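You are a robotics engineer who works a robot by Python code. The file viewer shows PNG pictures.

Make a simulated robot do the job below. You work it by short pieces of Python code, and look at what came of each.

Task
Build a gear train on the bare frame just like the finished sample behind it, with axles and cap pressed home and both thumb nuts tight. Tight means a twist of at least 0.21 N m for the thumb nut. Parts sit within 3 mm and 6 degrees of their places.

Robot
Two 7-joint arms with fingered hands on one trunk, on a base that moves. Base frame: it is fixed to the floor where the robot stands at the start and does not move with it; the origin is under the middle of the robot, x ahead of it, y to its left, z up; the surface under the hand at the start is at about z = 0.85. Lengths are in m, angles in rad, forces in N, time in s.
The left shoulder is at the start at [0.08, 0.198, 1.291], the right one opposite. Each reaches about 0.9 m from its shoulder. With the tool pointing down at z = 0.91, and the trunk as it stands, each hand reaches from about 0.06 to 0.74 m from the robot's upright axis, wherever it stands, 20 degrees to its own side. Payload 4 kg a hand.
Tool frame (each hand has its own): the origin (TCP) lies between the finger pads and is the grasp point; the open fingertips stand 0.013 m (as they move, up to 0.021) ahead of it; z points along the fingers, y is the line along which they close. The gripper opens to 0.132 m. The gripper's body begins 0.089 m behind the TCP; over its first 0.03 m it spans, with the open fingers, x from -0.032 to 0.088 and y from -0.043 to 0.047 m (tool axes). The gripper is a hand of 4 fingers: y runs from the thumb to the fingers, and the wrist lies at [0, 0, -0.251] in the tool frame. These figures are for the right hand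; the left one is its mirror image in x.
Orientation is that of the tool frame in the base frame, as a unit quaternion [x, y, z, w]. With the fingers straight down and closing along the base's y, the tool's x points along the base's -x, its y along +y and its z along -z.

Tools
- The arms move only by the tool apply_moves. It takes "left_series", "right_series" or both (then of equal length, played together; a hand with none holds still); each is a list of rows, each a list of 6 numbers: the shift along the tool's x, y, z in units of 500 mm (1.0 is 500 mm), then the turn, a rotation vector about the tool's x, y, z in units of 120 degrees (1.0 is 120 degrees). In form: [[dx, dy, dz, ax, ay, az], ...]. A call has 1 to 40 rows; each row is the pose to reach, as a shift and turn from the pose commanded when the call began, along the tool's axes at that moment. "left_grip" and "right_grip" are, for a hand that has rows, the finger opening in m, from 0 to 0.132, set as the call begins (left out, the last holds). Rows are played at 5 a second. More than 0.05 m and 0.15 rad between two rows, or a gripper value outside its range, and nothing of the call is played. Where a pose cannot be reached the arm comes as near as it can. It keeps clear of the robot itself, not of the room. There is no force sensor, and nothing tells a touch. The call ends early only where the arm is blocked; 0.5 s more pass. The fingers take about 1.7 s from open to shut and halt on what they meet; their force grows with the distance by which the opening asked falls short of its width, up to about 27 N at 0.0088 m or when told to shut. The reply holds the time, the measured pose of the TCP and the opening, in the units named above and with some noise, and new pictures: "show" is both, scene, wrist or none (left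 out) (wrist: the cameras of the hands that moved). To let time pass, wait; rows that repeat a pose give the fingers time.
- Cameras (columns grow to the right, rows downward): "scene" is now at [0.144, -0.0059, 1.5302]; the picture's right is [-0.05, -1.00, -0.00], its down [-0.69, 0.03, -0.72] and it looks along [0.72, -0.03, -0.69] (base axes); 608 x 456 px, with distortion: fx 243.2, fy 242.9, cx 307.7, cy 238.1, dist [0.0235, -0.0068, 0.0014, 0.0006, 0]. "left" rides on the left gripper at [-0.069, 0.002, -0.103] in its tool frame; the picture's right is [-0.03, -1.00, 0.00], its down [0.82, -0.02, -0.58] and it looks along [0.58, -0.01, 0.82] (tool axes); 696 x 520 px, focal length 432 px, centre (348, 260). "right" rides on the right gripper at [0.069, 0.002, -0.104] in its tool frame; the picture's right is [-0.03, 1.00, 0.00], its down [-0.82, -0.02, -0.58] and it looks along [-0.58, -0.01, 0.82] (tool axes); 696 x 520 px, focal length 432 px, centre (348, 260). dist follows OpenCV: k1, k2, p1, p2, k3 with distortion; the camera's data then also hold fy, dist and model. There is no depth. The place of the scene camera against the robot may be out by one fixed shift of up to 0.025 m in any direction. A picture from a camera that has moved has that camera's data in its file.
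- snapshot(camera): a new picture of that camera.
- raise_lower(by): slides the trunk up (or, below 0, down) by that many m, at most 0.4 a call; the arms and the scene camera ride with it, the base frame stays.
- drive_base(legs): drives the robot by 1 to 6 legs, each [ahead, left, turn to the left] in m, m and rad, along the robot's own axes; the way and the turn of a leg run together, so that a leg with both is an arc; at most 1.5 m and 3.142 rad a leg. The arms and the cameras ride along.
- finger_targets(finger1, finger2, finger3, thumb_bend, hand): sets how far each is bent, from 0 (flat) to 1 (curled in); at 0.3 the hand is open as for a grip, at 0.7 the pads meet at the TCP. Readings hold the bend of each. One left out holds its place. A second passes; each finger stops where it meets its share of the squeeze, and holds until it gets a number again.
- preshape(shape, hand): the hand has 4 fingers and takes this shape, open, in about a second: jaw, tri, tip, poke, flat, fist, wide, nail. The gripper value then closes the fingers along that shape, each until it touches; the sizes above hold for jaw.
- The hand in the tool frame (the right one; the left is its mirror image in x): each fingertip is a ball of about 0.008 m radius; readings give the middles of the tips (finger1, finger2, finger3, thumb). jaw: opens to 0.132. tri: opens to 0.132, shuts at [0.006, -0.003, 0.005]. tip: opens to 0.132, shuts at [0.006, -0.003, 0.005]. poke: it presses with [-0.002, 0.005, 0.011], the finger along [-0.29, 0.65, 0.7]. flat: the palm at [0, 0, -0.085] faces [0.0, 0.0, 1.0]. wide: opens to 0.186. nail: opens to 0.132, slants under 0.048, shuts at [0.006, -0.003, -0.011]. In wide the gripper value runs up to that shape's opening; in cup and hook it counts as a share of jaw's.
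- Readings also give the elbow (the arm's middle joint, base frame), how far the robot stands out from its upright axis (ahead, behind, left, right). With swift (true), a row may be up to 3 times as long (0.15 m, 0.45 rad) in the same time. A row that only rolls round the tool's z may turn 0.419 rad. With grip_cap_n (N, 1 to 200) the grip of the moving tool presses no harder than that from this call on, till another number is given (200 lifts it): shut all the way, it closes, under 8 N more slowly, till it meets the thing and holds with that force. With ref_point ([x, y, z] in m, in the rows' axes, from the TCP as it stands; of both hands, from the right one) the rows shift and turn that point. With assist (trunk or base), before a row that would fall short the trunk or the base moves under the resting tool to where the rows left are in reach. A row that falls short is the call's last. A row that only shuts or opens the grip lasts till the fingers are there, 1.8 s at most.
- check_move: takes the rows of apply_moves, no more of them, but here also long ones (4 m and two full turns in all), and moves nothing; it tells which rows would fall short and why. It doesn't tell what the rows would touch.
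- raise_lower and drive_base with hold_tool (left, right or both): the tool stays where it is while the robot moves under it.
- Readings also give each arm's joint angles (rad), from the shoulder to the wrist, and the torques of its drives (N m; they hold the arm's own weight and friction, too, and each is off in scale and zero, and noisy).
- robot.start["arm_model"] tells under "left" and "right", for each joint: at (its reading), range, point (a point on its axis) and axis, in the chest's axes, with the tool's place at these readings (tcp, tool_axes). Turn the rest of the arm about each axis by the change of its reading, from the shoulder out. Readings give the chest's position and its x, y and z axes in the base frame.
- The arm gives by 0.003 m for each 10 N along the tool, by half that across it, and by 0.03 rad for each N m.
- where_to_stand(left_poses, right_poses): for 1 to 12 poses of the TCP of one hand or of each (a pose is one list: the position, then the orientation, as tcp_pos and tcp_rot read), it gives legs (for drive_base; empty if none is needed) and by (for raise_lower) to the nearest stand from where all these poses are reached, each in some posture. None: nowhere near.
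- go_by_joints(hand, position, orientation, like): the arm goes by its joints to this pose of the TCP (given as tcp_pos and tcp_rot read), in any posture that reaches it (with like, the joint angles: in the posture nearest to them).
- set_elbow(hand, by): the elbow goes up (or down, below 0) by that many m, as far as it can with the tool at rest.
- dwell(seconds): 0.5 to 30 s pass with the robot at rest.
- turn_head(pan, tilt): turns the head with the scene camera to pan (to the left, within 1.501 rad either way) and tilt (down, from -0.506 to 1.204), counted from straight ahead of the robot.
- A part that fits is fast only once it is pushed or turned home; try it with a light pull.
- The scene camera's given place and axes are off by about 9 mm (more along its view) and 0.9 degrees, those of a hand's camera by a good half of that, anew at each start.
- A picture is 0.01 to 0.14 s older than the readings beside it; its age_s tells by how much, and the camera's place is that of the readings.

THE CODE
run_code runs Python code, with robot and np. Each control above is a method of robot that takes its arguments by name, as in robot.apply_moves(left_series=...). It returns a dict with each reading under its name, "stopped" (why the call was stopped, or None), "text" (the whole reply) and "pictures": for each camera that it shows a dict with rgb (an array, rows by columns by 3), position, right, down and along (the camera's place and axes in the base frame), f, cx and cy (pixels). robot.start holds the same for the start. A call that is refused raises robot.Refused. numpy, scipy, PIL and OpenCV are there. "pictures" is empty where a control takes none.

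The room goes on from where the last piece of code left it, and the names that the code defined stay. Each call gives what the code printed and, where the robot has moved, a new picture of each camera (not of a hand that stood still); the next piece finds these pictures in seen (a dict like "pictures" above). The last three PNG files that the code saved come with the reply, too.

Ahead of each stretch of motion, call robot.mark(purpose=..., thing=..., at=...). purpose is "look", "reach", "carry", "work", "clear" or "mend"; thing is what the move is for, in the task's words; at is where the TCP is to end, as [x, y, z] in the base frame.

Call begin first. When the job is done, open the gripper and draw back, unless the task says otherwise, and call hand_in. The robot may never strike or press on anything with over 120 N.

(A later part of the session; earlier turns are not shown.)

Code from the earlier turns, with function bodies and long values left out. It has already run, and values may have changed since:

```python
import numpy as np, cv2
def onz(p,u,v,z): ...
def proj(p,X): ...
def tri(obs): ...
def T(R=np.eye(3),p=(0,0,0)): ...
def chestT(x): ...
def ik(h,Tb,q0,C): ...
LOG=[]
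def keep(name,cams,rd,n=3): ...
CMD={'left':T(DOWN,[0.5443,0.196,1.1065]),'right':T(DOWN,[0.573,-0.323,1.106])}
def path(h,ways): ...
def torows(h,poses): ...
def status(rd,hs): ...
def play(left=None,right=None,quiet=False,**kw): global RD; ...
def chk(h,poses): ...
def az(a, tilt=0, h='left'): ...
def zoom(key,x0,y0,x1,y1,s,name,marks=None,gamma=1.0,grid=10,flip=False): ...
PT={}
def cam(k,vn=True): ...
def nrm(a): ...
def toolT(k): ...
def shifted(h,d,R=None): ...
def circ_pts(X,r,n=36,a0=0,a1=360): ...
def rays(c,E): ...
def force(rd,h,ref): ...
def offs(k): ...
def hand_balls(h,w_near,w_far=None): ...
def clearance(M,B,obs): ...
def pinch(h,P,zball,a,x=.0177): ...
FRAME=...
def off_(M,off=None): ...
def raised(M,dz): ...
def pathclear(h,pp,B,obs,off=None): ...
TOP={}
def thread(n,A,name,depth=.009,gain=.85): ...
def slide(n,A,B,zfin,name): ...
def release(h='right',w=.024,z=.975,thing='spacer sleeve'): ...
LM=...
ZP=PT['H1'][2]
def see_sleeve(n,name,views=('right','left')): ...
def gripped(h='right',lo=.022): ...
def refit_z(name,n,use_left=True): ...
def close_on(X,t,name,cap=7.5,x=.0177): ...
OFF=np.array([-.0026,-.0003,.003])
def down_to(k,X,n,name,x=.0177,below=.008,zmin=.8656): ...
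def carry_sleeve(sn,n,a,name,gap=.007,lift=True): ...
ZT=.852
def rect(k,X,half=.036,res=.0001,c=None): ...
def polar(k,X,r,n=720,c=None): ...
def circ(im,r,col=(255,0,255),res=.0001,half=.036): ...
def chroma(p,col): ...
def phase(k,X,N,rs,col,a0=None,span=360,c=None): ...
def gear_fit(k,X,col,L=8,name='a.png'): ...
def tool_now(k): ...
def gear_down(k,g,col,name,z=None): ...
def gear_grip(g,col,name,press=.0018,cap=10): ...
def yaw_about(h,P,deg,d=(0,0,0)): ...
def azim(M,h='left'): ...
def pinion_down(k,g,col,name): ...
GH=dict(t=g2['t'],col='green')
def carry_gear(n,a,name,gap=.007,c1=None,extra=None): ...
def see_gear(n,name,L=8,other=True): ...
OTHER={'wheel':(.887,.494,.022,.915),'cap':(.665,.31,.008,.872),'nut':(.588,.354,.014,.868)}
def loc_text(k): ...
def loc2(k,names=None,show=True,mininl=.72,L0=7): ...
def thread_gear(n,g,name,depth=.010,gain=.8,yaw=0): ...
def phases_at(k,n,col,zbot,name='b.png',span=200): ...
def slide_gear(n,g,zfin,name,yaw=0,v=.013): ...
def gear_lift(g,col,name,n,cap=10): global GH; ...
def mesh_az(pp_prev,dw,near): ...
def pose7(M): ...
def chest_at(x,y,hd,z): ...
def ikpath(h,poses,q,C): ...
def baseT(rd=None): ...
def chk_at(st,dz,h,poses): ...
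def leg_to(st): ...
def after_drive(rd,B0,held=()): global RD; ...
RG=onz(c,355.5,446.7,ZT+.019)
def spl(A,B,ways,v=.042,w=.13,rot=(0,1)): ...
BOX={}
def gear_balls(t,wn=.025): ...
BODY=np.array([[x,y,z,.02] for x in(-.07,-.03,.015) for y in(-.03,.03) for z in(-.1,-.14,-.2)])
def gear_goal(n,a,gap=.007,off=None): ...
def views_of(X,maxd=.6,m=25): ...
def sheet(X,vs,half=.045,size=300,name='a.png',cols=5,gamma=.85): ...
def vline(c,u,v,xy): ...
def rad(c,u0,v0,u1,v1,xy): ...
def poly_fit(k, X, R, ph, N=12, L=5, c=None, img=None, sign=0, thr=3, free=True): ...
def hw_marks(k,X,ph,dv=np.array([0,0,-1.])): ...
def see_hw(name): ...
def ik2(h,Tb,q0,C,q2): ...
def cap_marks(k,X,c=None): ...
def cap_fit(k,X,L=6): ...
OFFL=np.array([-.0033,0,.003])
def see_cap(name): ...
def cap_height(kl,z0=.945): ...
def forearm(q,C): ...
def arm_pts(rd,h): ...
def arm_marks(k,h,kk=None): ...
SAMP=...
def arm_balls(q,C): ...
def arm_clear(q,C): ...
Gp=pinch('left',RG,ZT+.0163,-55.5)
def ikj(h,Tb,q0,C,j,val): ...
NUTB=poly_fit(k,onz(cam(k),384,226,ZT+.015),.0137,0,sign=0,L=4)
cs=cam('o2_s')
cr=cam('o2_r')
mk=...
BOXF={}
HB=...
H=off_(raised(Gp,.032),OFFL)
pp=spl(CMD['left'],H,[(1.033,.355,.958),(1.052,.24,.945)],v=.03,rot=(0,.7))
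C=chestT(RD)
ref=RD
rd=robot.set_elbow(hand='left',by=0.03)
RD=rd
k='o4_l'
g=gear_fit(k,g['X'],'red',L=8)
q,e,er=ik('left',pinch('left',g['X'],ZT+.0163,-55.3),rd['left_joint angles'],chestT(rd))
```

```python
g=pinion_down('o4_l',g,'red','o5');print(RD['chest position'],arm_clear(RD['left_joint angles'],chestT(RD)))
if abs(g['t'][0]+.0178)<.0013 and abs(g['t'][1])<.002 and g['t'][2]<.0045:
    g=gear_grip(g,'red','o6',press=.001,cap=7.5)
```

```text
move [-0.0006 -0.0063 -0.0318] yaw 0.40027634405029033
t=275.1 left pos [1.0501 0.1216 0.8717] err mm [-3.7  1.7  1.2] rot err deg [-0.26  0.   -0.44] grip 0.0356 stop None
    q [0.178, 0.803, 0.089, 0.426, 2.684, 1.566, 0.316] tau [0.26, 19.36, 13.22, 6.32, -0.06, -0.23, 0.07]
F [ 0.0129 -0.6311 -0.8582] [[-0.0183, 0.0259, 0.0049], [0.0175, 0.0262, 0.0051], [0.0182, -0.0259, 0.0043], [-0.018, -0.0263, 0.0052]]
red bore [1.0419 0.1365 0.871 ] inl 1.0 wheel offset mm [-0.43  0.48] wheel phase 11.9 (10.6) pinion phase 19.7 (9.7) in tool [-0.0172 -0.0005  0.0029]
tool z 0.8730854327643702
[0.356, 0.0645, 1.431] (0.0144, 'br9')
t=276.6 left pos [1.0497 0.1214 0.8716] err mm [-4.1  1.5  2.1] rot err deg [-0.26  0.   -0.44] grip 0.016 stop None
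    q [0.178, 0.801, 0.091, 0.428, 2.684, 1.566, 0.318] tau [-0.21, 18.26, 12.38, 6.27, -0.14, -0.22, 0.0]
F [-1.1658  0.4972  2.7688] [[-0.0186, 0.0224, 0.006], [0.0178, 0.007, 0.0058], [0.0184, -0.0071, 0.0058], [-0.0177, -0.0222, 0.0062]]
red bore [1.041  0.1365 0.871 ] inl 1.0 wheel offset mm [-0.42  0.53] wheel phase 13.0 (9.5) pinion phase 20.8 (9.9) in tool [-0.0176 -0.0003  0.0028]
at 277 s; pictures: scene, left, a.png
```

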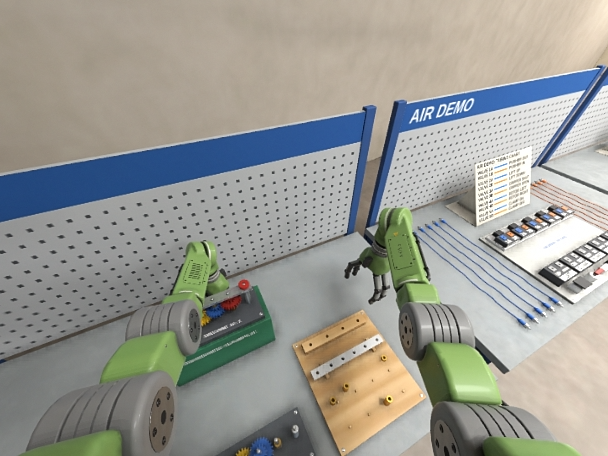

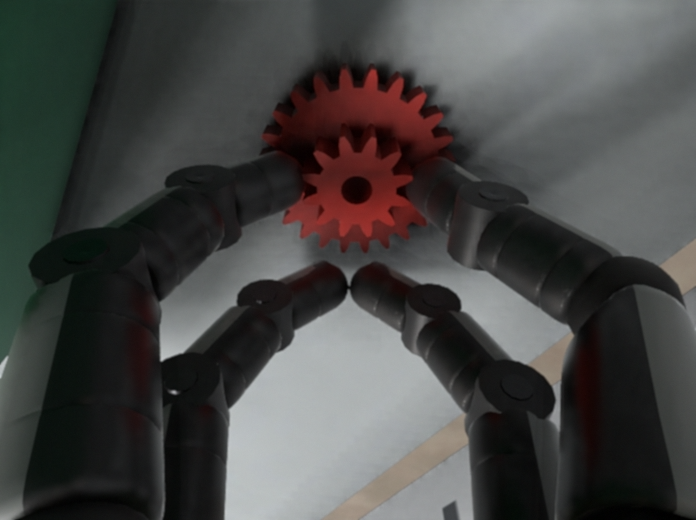

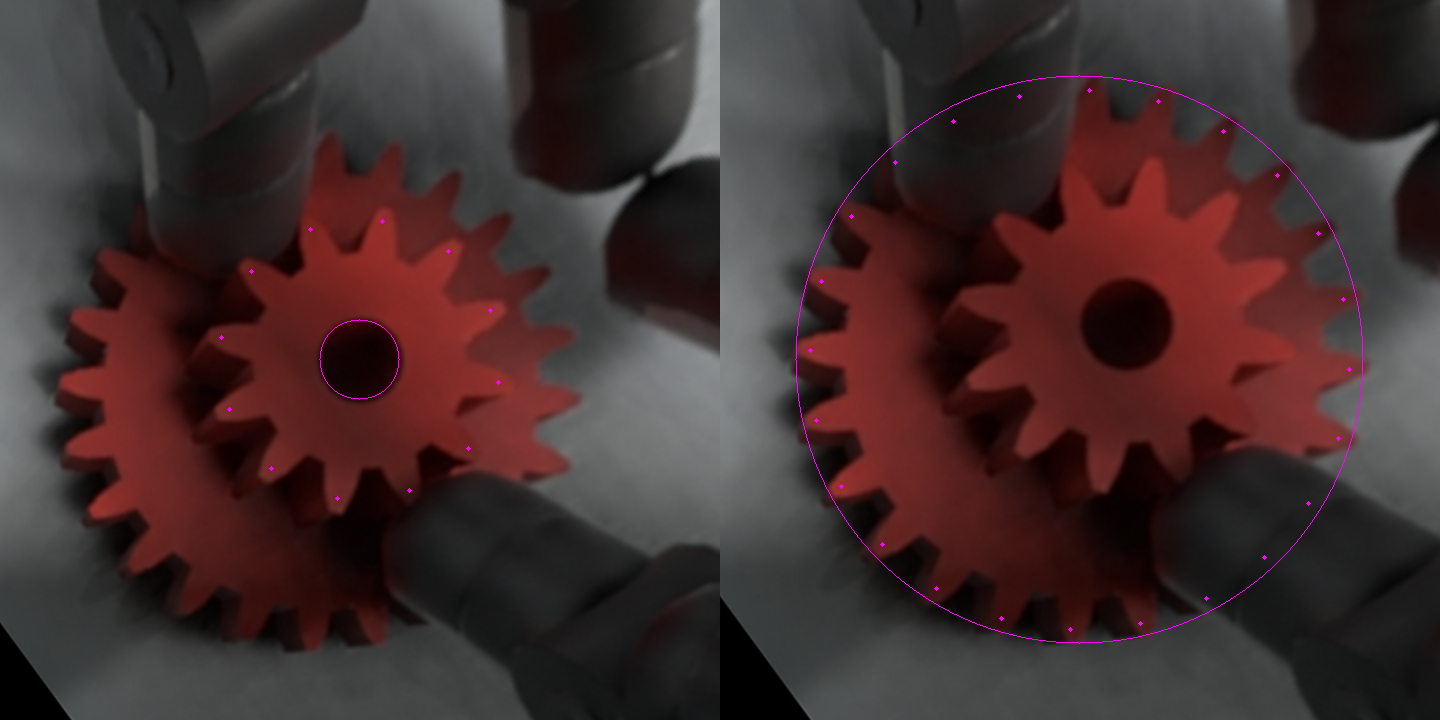

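```python
g=gear_lift(g,'red','o7','H4')
dw=(g['pw']-azim(toolT('o7_l')))%15;print('dw',dw,mesh_az(25.3,dw,-21),mesh_az(25.3,dw,29),mesh_az(25.3,dw,10))
obs={k_:v for k_,v in FRAME.items() if k_ not in('s1','s2','s3','s4','H4')}
for a in list(np.arange(-26,-14,2.))+list(np.arange(18,42,2.)):
    M=T(az(a),np.r_[TOP['H4'][:2],ZP+.059]-az(a)@GH['t'])
    print(a,[clearance(raised(M,dz),hand_balls('left',w,wf),obs) for dz,w,wf in((0,.025,0),(.015,.025,0),(0,.033,.033))])
```

```text
t=278.3 left pos [1.0503 0.1212 0.8909] err mm [-3.5  1.3  3.4] rot err deg [-0.41 -0.04 -0.44] grip 0.0152 stop None
    q [0.178, 0.721, 0.192, 0.485, 2.642, 1.669, 0.274] tau [-0.1, 18.5, 12.65, 5.58, -0.04, -0.25, 0.07]
[[-0.0181, 0.0199, 0.0052], [0.0178, 0.006, 0.0036], [0.0183, -0.0051, 0.0048], [-0.0179, -0.0202, 0.0051]]
red bore [1.0395 0.137  0.8879] inl 1.0 wheel offset mm [-0.41  0.64] wheel phase 11.1 (10.9) pinion phase 18.9 (8.9) in tool [-0.0181  0.0001  0.0028]
az -55.71941339596311
dw 6.781403499233619 (0.2499999999999929, np.float64(-21.531403499233626)) (0.2499999999999929, np.float64(23.468596500766374)) (0.2499999999999929, np.float64(8.468596500766374))
-26.0 [(0.0021000000000000003, 'PRst'), (0.0068, 'PRst'), (-0.0023, 'PR')]
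-24.0 [(0.0036, 'PRst'), (0.0075, 'H3'), (-0.0007, 'PR')]
-22.0 [(0.0040999999999999995, 'p3'), (0.0065, 'H3'), (0.0007, 'PR')]
-20.0 [(0.0029, 'H3'), (0.0055, 'H3'), (0.0019, 'p3')]
-18.0 [(0.0016, 'H3'), (0.0045, 'H3'), (0.0015, 'p3')]
-16.0 [(0.0003, 'H3'), (0.0036, 'H3'), (0.0005, 'H3')]
18.0 [(-0.0031, 'H3'), (0.0013, 'PRst'), (-0.0032, 'H3')]
20.0 [(-0.0018, 'H3'), (0.0022, 'H3'), (-0.0017, 'H3')]
22.0 [(-0.0005, 'H3'), (0.003, 'H3'), (-0.0003, 'H3')]
24.0 [(0.0008, 'H3'), (0.0039, 'H3'), (0.0011, 'H3')]
26.0 [(0.0021000000000000003, 'H3'), (0.004900000000000001, 'H3'), (0.0015, 'p3')]
28.0 [(0.0034, 'H3'), (0.005900000000000001, 'H3'), (0.0019, 'p3')]
30.0 [(0.0040999999999999995, 'p3'), (0.006900000000000001, 'H3'), (0.0023, 'p3')]
32.0 [(0.0045, 'p3'), (0.0079, 'H3'), (0.0015, 'p3')]
34.0 [(0.0040999999999999995, 'H3'), (0.0089, 'H3'), (0.0008, 'p3')]
36.0 [(0.0027, 'H3'), (0.008, 'H3'), (0.0003, 'p3')]
38.0 [(0.0013, 'H3'), (0.0068, 'H3'), (0.0, 'p3')]
40.0 [(-0.0001, 'H3'), (0.0056, 'H3'), (-0.0008, 'H3')]
at 278 s; pictures: scene, left, a.png
```

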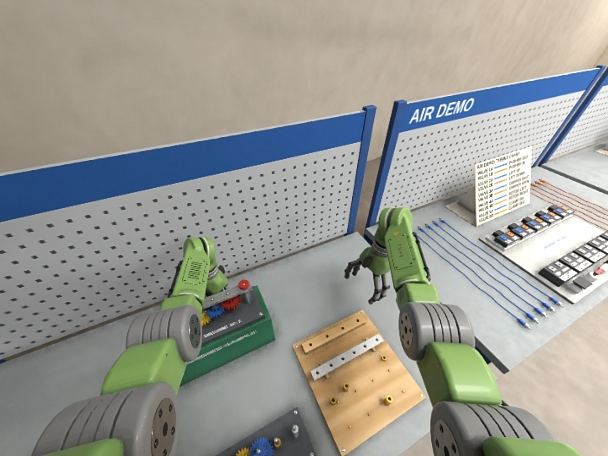

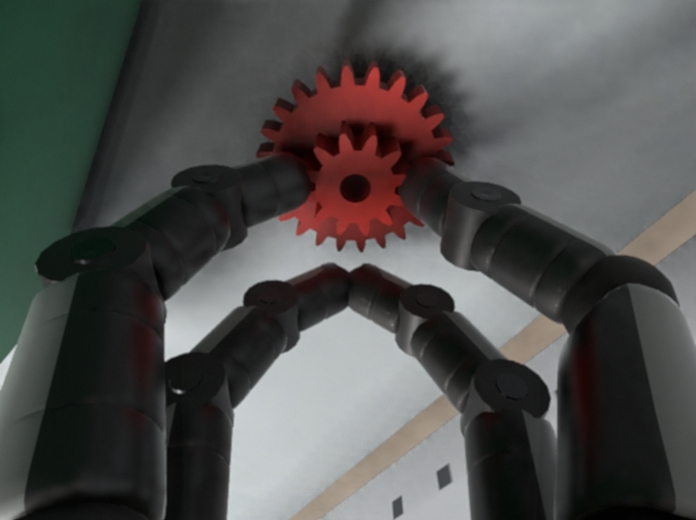

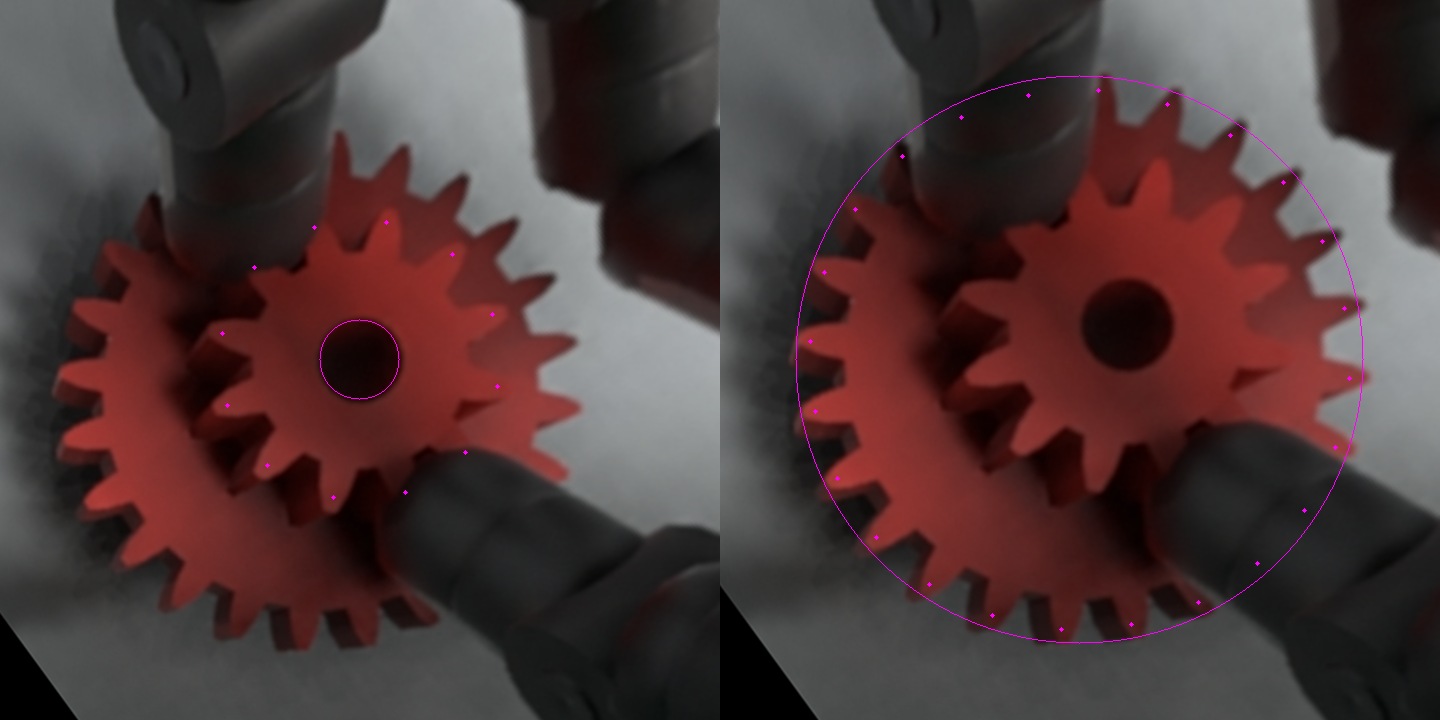

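```python
G=T(az(-55),[1.005,.395,.96])
pp=spl(CMD['left'],G,[(1.054,.165,.928),(1.052,.25,.952),(1.038,.345,.96)],v=.032)
t=GH['t'];HB2=np.vstack([gear_balls(t),HB[80*2:]])
c_=pathclear('left',pp,HB2,{**BOXF,**SAMP},OFFL);print(c_);C=chestT(RD);q=np.array(RD['left_joint angles']);cl=[]
for M in pp:
    N=M.copy();N[:3,3]+=OFFL;q,e,er=ik('left',N,q,C);cl.append(arm_clear(q,C)[0])
print(np.round(cl,3));r=robot.check_move(left_series=torows('left',pp))['text'];assert 'every row' in r,r
assert c_[0]>.012 and min(cl)>.02
rd=play(left=pp);print(rd['left_fingertips'])
SF=(.165,.205,-13)
print(chk_at(SF,0,'left',[T(az(-45),[.73,.45,.96]),T(az(-30),[.67,.2,1.0]),pinch('left',TOP['H4'],.975,-21),pinch('left',TOP['H4'],.915,-21),pinch('left',(.70,.3),.98,-21),pinch('left',NUTB['X'],.862,-60),pinch('left',(.70,.4),.96,-60),pinch('left',PT['PL'],.965,-60)]))
keep('o8',['left'],RD);k='o8_l';g=gear_fit(k,(toolT(k)@np.r_[t,1])[:3],'red')
```

```text
(0.0225, 'b2_20', 0)
[0.03  0.041 0.048 0.046 0.047 0.049 0.054 0.062 0.072 0.083 0.088]
t=281.0 left pos [0.9995 0.3979 0.9648] err mm [-5.5  2.9  4.8] rot err deg [ 0.1  -0.05 -0.03] grip 0.0152 stop None
    q [0.691, 0.375, 0.648, 0.66, 2.443, 2.068, -0.424] tau [-0.28, 16.44, 13.93, 6.45, -0.16, -0.26, 0.08]
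[[-0.0181, 0.0199, 0.0052], [0.0178, 0.006, 0.0036], [0.0183, -0.0051, 0.0048], [-0.0179, -0.0202, 0.0051]]
every row is in reach
red bore [0.9903 0.4131 0.9621] inl 1.0 wheel offset mm [-0.63  0.87] wheel phase 11.8 (10.4) pinion phase 19.5 (8.6) in tool [-0.0181  0.0001  0.0028]
at 281 s; pictures: scene, left, a.png
```

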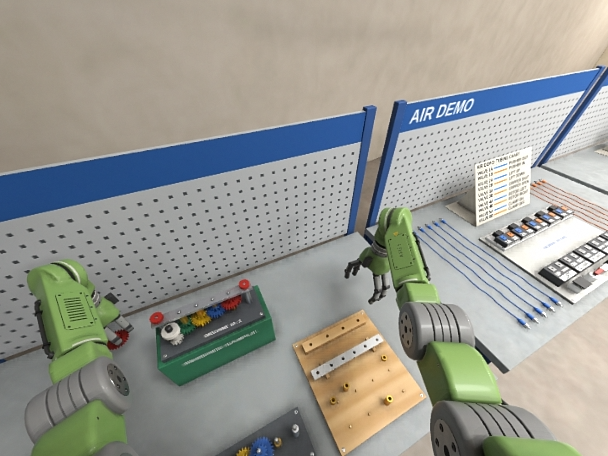

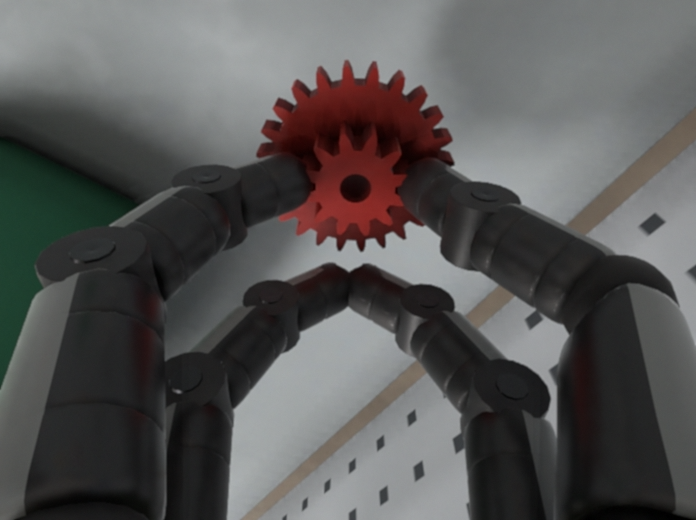

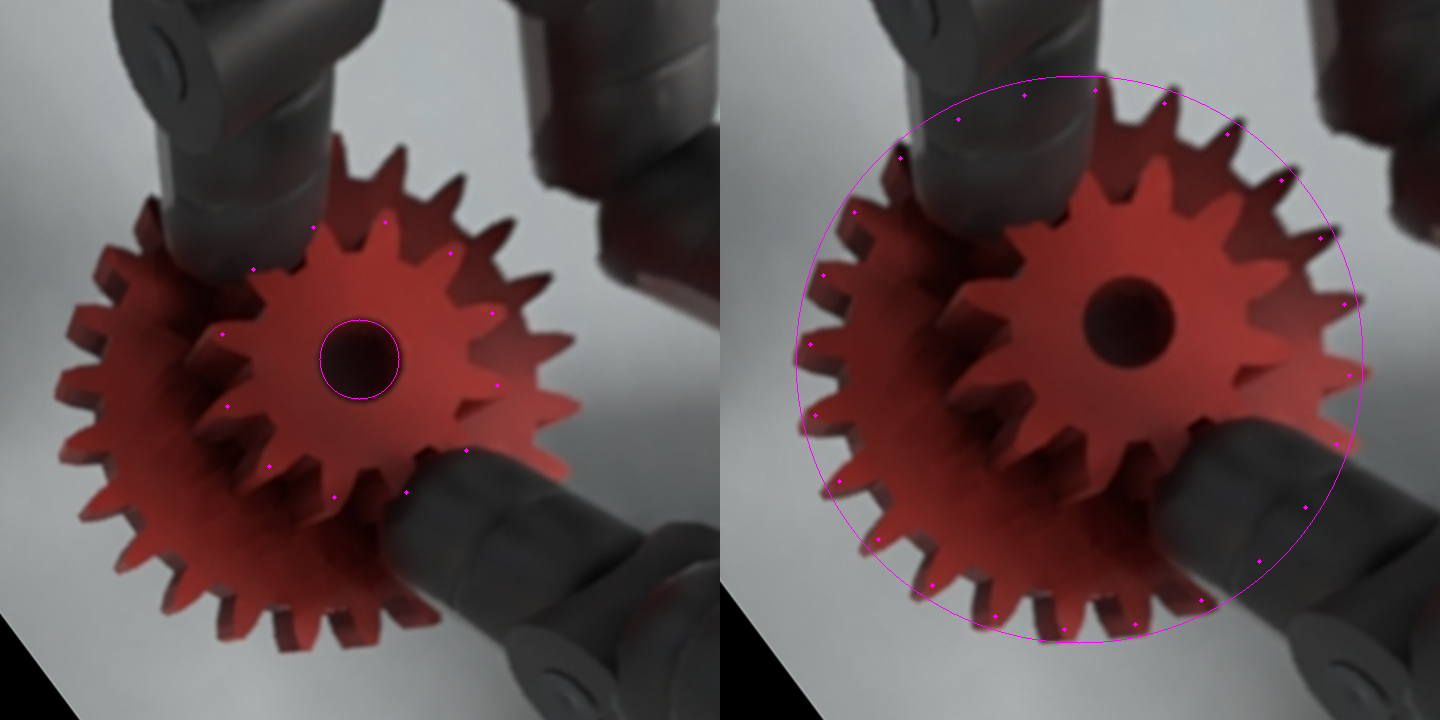

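```python
leg=leg_to(SF);leg=[leg[0]*.99,leg[1]*.99,leg[2]];print(leg)
B0=baseT();rd=robot.drive_base(legs=[leg]);after_drive(rd,B0);print(rd['left_joint angles'],rd['right_joint angles'],rd['left_fingertips'])
keep('o9',['left','right','scene'],RD);k='o9_l';g=gear_fit(k,(toolT(k)@np.r_[t,1])[:3],'red',name='b.png');GH['t']=g['t'];print(offs(k),azim(toolT(k)),azim(CMD['left']))
loc2('o9_r',mininl=.6);print(offs('o9_r'))
zoom('o9_r',0,0,696,520,2,'a.png',marks=[(proj(cam('o9_r'),[PT[m] for m in LM]),(255,0,0))])
```

```text
[-0.21738918609132316, 0.08104497162394993, 0.13010719724073713]
left meas [0.7668 0.6178 0.9642] pred cmd [0.7701 0.617  0.96  ] rot diff [-0.2  -0.16 -0.02]
right meas [ 0.7033 -0.1201  0.9886] pred cmd [ 0.7045 -0.1201  0.9823] rot diff [-0.2  -0.02 -0.14]
[0.1635, 0.206, -0.231] [0.1672, 0.2085, 1.432] None [0.695, 0.275, 0.604, 0.309]
[0.691, 0.379, 0.646, 0.658, 2.443, 2.066, -0.424] [0.099, 0.499, 0.607, 0.548, 2.536, 2.274, -1.415] [[-0.0181, 0.0199, 0.0052], [0.0178, 0.006, 0.0036], [0.0183, -0.0051, 0.0048], [-0.0179, -0.0202, 0.0051]]
red bore [0.7555 0.6335 0.9626] inl 1.0 wheel offset mm [-0.75  0.84] wheel phase 4.0 (10.1) pinion phase 26.7 (8.9) in tool [-0.0181  0.0001  0.0028]
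[-0.0027  0.0022  0.0049] -47.920358468780535 -47.78073178135164
o9_r ['Ffr', 'Fbr', 'PRs2'] ['X_c'] res 0.82 vn [ 0.3 -0.2  0.6  0.2  0.2  0.1]
[-0.0014 -0.0003  0.006 ]
at 283 s; pictures: scene, right, left, b.png, a.png
```

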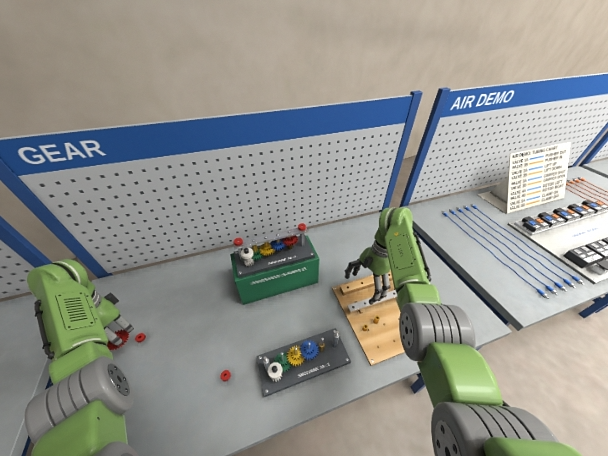

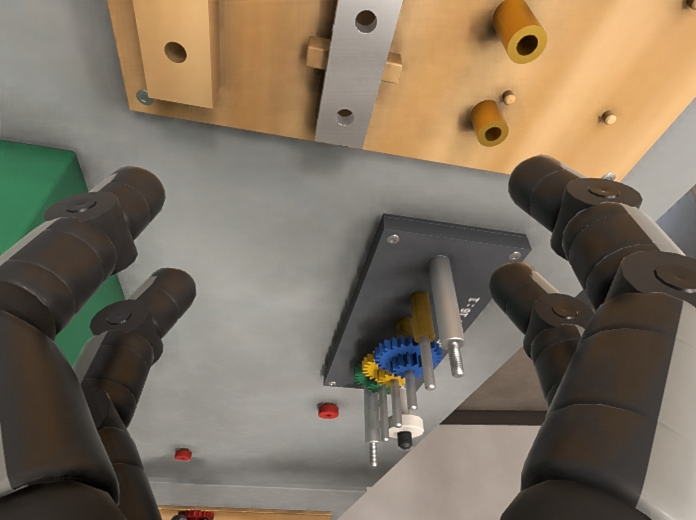

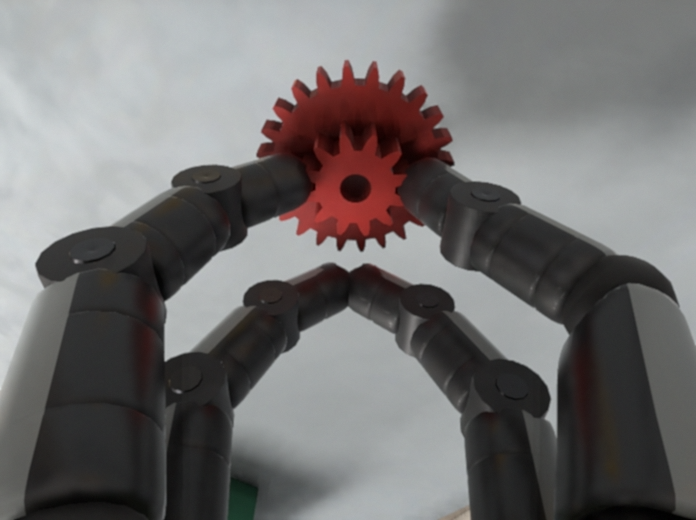

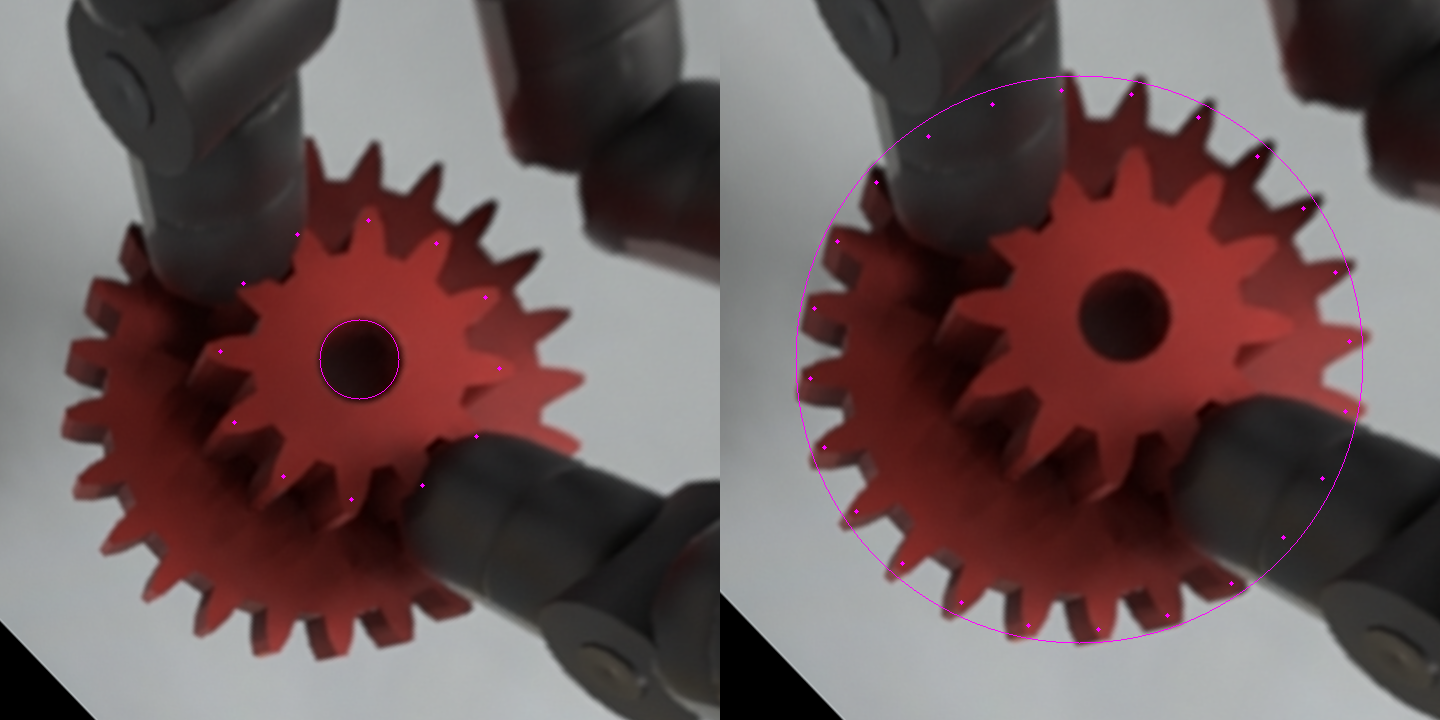

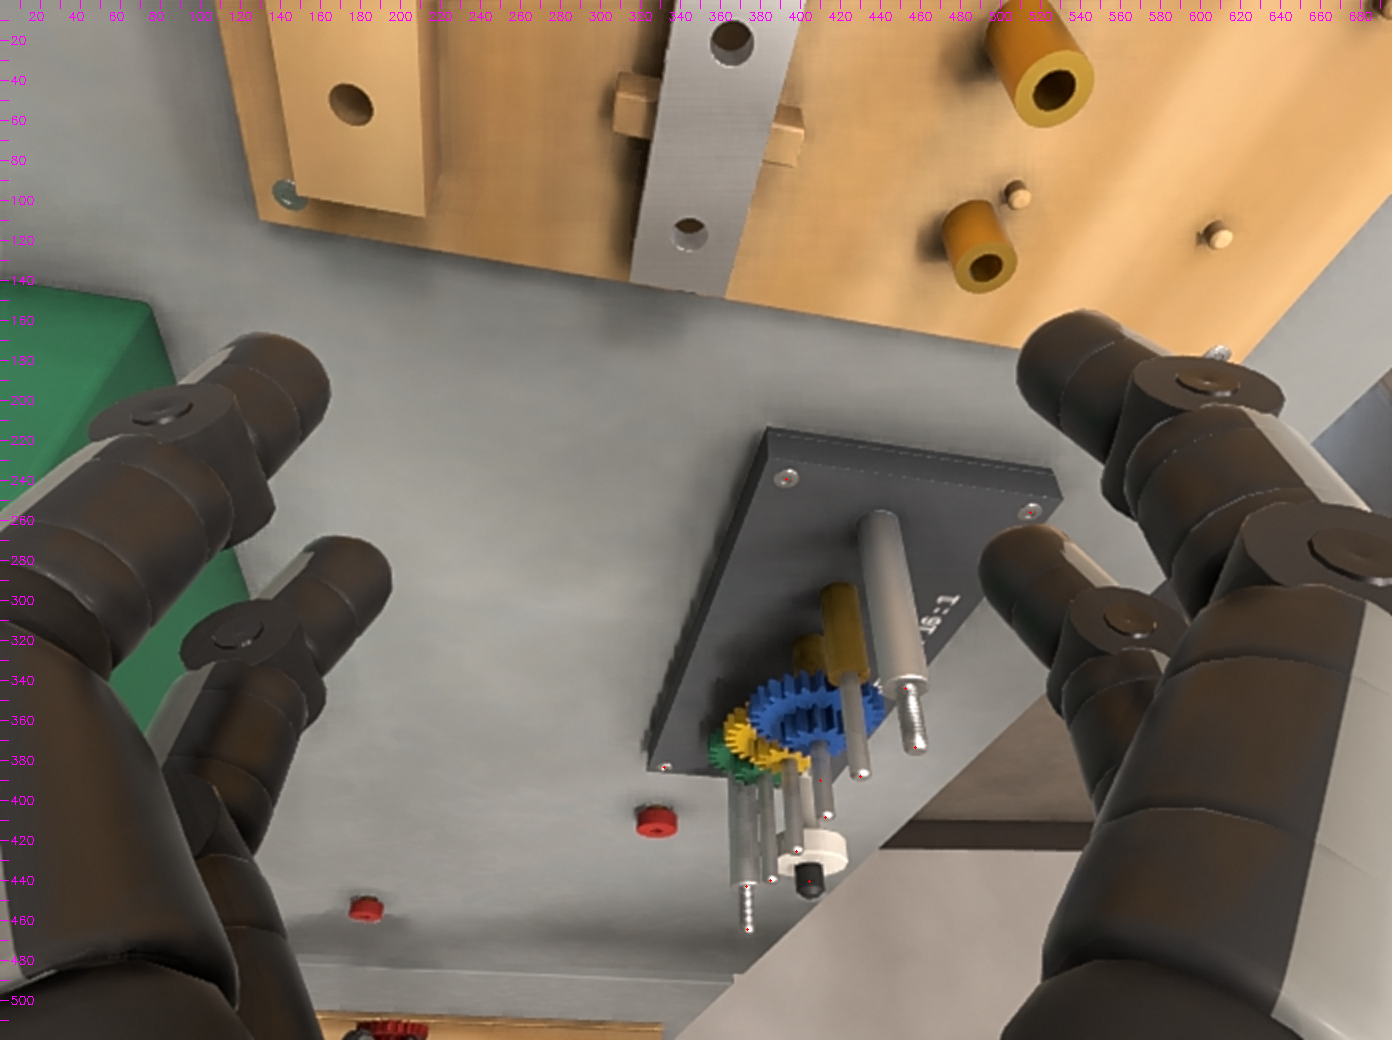

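```python
OFFL=np.array([-.002,0,0.]);CMD['left'][:3,3]=tool_now('o9_l')[:3,3]-OFFL
CMD['right'][:3,3]=tool_now('o9_r')[:3,3]-OFF
G=gear_goal('H4',-21.3)
pp=spl(CMD['left'],G,[(.725,.36,.985),(.645,.115,1.008)],v=.043)
Bs=np.vstack([gear_balls(GH['t']),BODY]);cs_=[pathclear('left',pp[:-1],Bs,o_,OFFL) for o_ in (FRAME,OTHER,BOX)];print(cs_);print([np.round(p[:3,3],3).tolist() for p in pp])
r=robot.check_move(left_series=torows('left',pp))['text'];assert 'every row' in r,r
assert min(c_[0] for c_ in cs_)>.008
rd=play(left=pp);print(rd['left_fingertips'])
if not rd['stopped']:
    g=see_gear('H4','o10');print(phases_at('o10_l','H3','blue',ZP+.030,name='d.png',span=200))
```

```text
[(0.0167, 'H3', 14), (0.1161, 'nut', 7), (0.09179999999999999, 'box0_13', 8)]
[[0.766, 0.595, 0.966], [0.761, 0.555, 0.968], [0.755, 0.516, 0.97], [0.749, 0.476, 0.973], [0.742, 0.437, 0.976], [0.734, 0.398, 0.98], [0.725, 0.359, 0.985], [0.715, 0.32, 0.991], [0.704, 0.282, 0.996], [0.692, 0.244, 1.002], [0.68, 0.206, 1.006], [0.666, 0.168, 1.009], [0.652, 0.131, 1.01], [0.635, 0.095, 1.003], [0.618, 0.063, 0.986], [0.609, 0.05, 0.976]]
t=287.7 left pos [0.6098 0.0474 0.9741] err mm [ 0.4 -2.8 -2. ] rot err deg [-0.09  0.13 -0.02] grip 0.0151 stop None
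    q [-0.576, 0.126, 0.593, 1.176, 2.208, 2.435, 1.068] tau [0.39, 12.84, 12.56, 6.68, -0.17, -0.02, -0.03]
[[-0.0176, 0.0191, 0.0051], [0.0178, 0.006, 0.0036], [0.0183, -0.0051, 0.0048], [-0.0179, -0.0202, 0.0051]]
o10_l ['Ffr', 'T2', 'T3'] [] res 0.54 vn [-1.4 -0.5 -1.  -0.1 -0.6 -2.5]
red bore [0.5914 0.0534 0.9709] inl 1.0 wheel offset mm [-1.11  0.2 ] wheel phase 0.3 (15.1) pinion phase 23.7 (15.4) in tool [-0.0179 -0.0001  0.0028]
tool [0.608  0.0468 0.9736] off [-0.0006 -0.0032 -0.0023] az -21.4 bottom err mm [ 0.8461 -3.2811  4.5849]
blue wheel phase 1.3 (6.1) pinion phase 25.1 (7.8)
(np.float64(1.3321895308868998), np.float64(25.10729230964173))
at 288 s; pictures: scene, right, left, a.png, c.png, d.png
```

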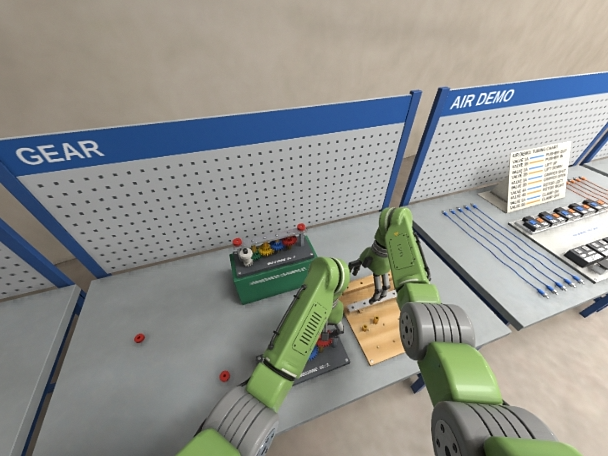

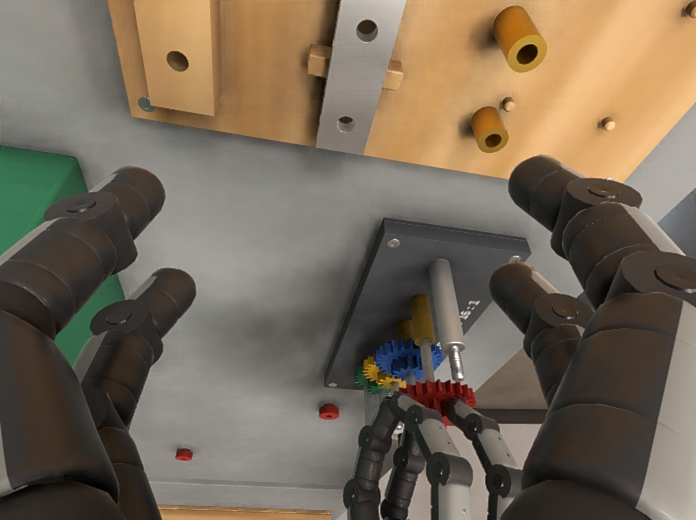

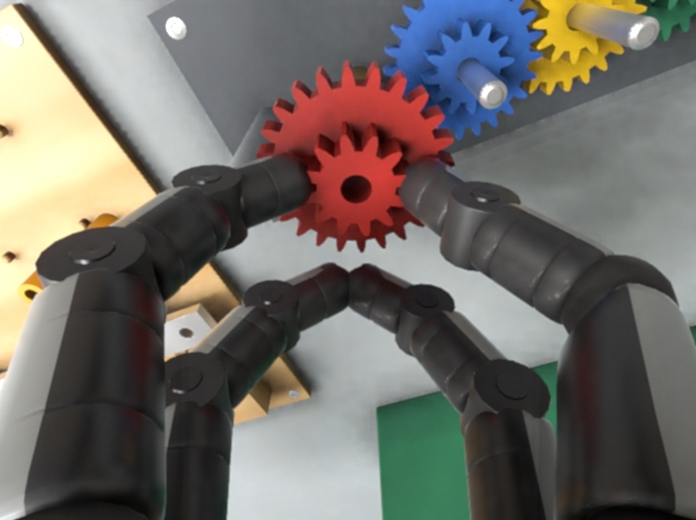

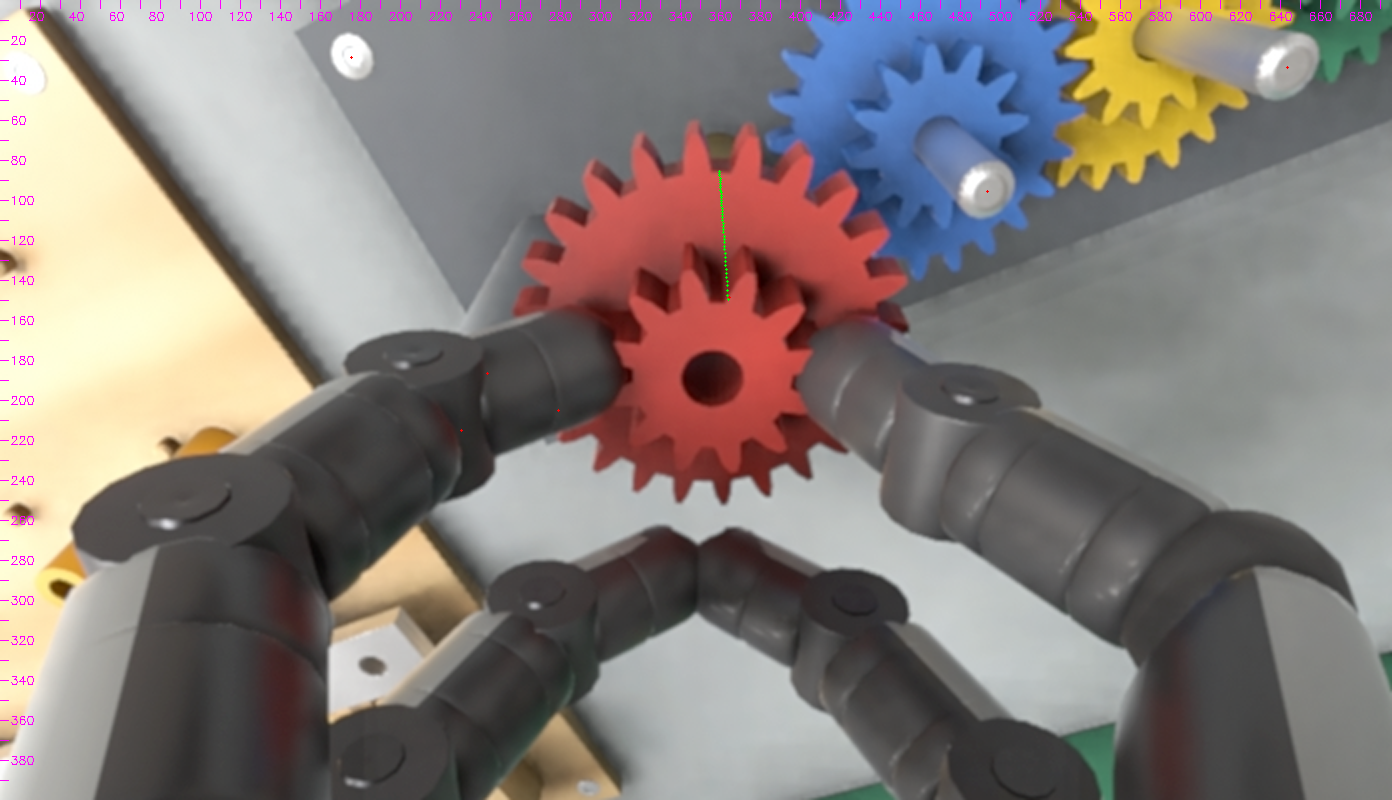

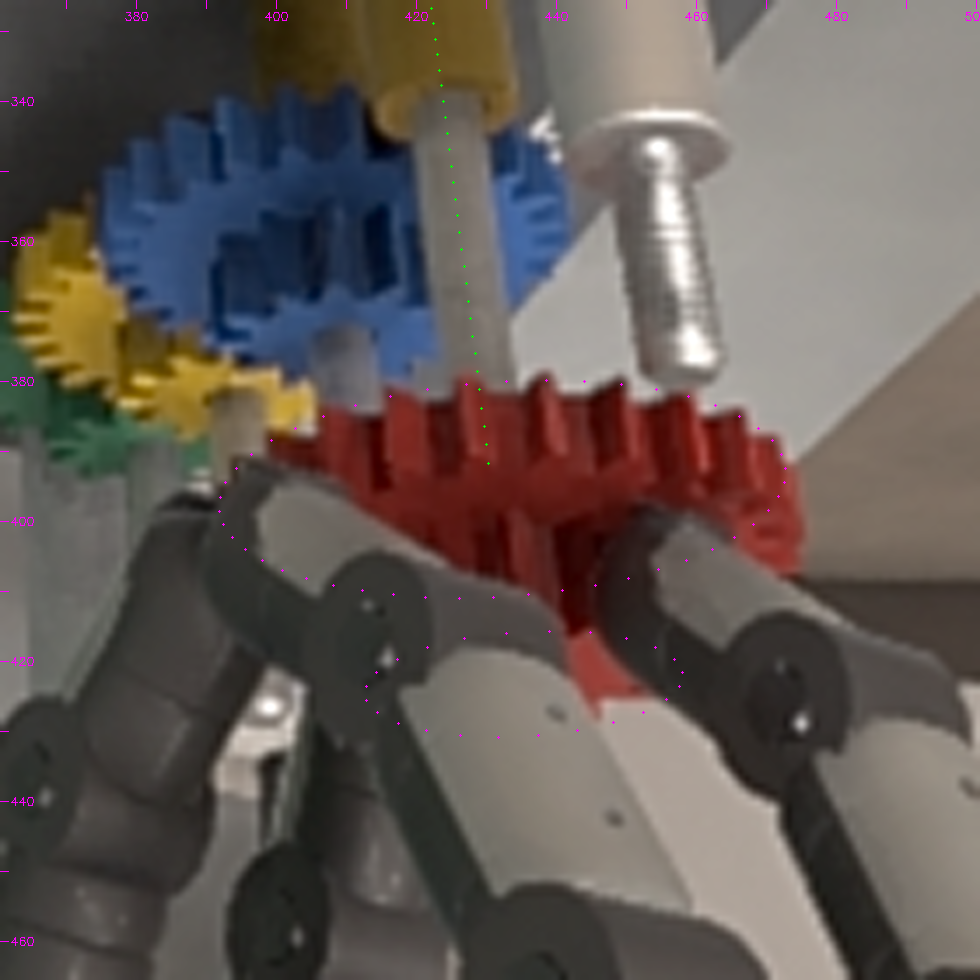

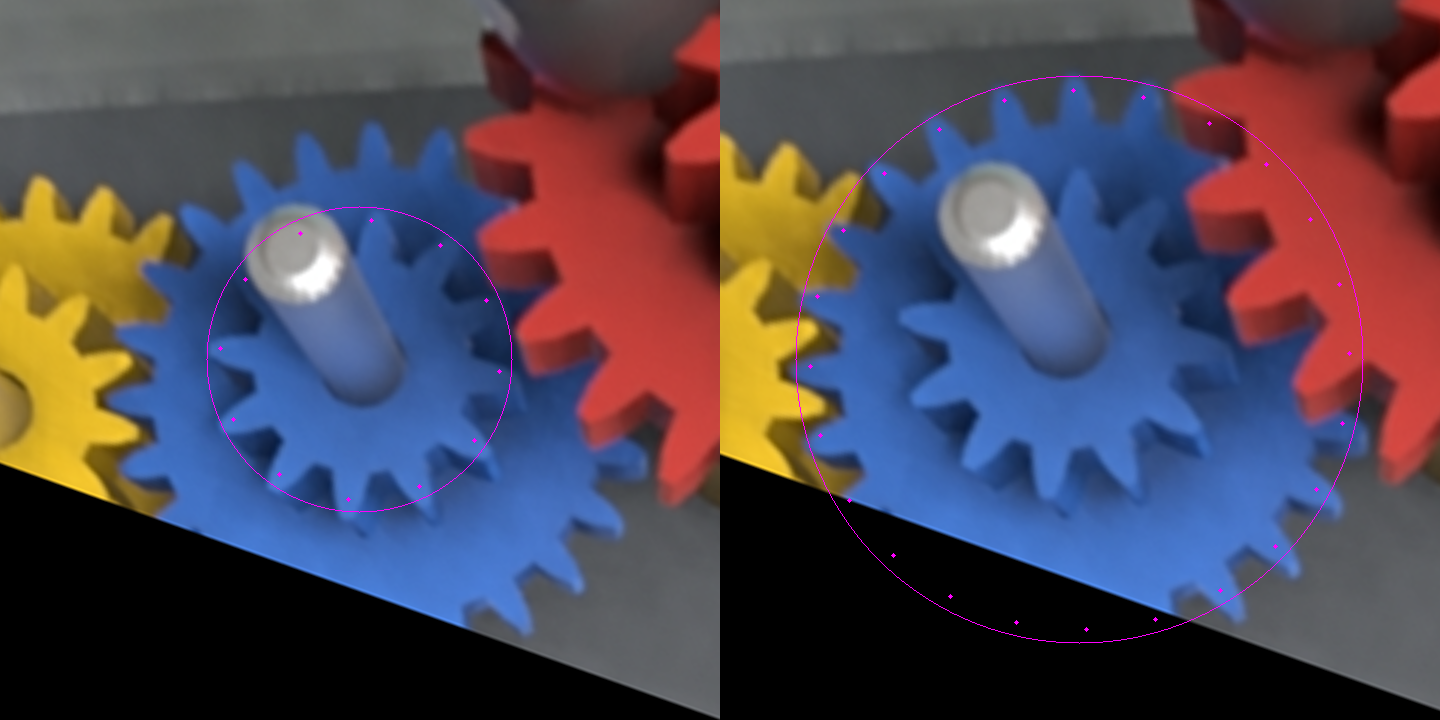

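```python
e=TOP['H4']-g['A'];rd=play(left=path('left',[(shifted('left',[e[0]+.0003,e[1],-.0015]),dict(n=2))]))
g=see_gear('H4','o11');e=TOP['H4']-g['A']
if nrm(e[:2])<.0015: g,F=thread_gear('H4',g,'o12',gain=.7)
```

```text
t=288.3 left pos [0.608  0.0498 0.9715] err mm [-0.8 -3.7 -3.1] rot err deg [-0.09  0.13 -0.02] grip 0.0151 stop None
    q [-0.572, 0.11, 0.599, 1.189, 2.206, 2.436, 1.063] tau [0.12, 12.84, 12.19, 6.68, 0.04, -0.19, 0.08]
o11_l ['Ffr', 'T2', 'T3'] [] res 0.52 vn [-0.7 -0.8 -0.2 -0.3  0.3 -2.1]
red bore [0.5898 0.0573 0.9697] inl 1.0 wheel offset mm [-1.1   0.17] wheel phase 0.3 (14.5) pinion phase 23.6 (14.5) in tool [-0.0179 -0.0002  0.0028]
tool [0.6064 0.0506 0.9724] off [-0.0018 -0.0032 -0.0026] az -21.5 bottom err mm [-0.7088  0.6037  3.3543]
t=289.8 left pos [0.6074 0.0489 0.9602] err mm [-1.9 -4.2 -1. ] rot err deg [-0.09  0.13 -0.02] grip 0.0147 stop None
    q [-0.572, 0.124, 0.559, 1.189, 2.243, 2.386, 1.101] tau [-0.04, 12.99, 12.0, 6.48, 0.0, -0.24, 0.14]
F [-1.0981  1.0669  1.3865] [[-0.0179, 0.02, 0.0058], [0.0175, 0.0068, 0.0049], [0.0183, -0.0051, 0.0048], [-0.0183, -0.021, 0.0066]]
o12_l ['Ffr', 'T2', 'T3'] [] res 0.6 vn [-0.2 -1.5  0.3 -0.2  1.2 -1.4]
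red bore [0.5907 0.057  0.9579] inl 1.0 wheel offset mm [-1.08  0.13] wheel phase 0.3 (14.6) pinion phase 23.7 (15.7) in tool [-0.018  -0.0004  0.0028]
tool [0.6073 0.0501 0.9607] off [-0.002  -0.0035 -0.0008] az -21.5 bottom err mm [ 0.0885  0.2106 -8.3618]
at 290 s; pictures: scene, left, b.png, a.png, c.png
```

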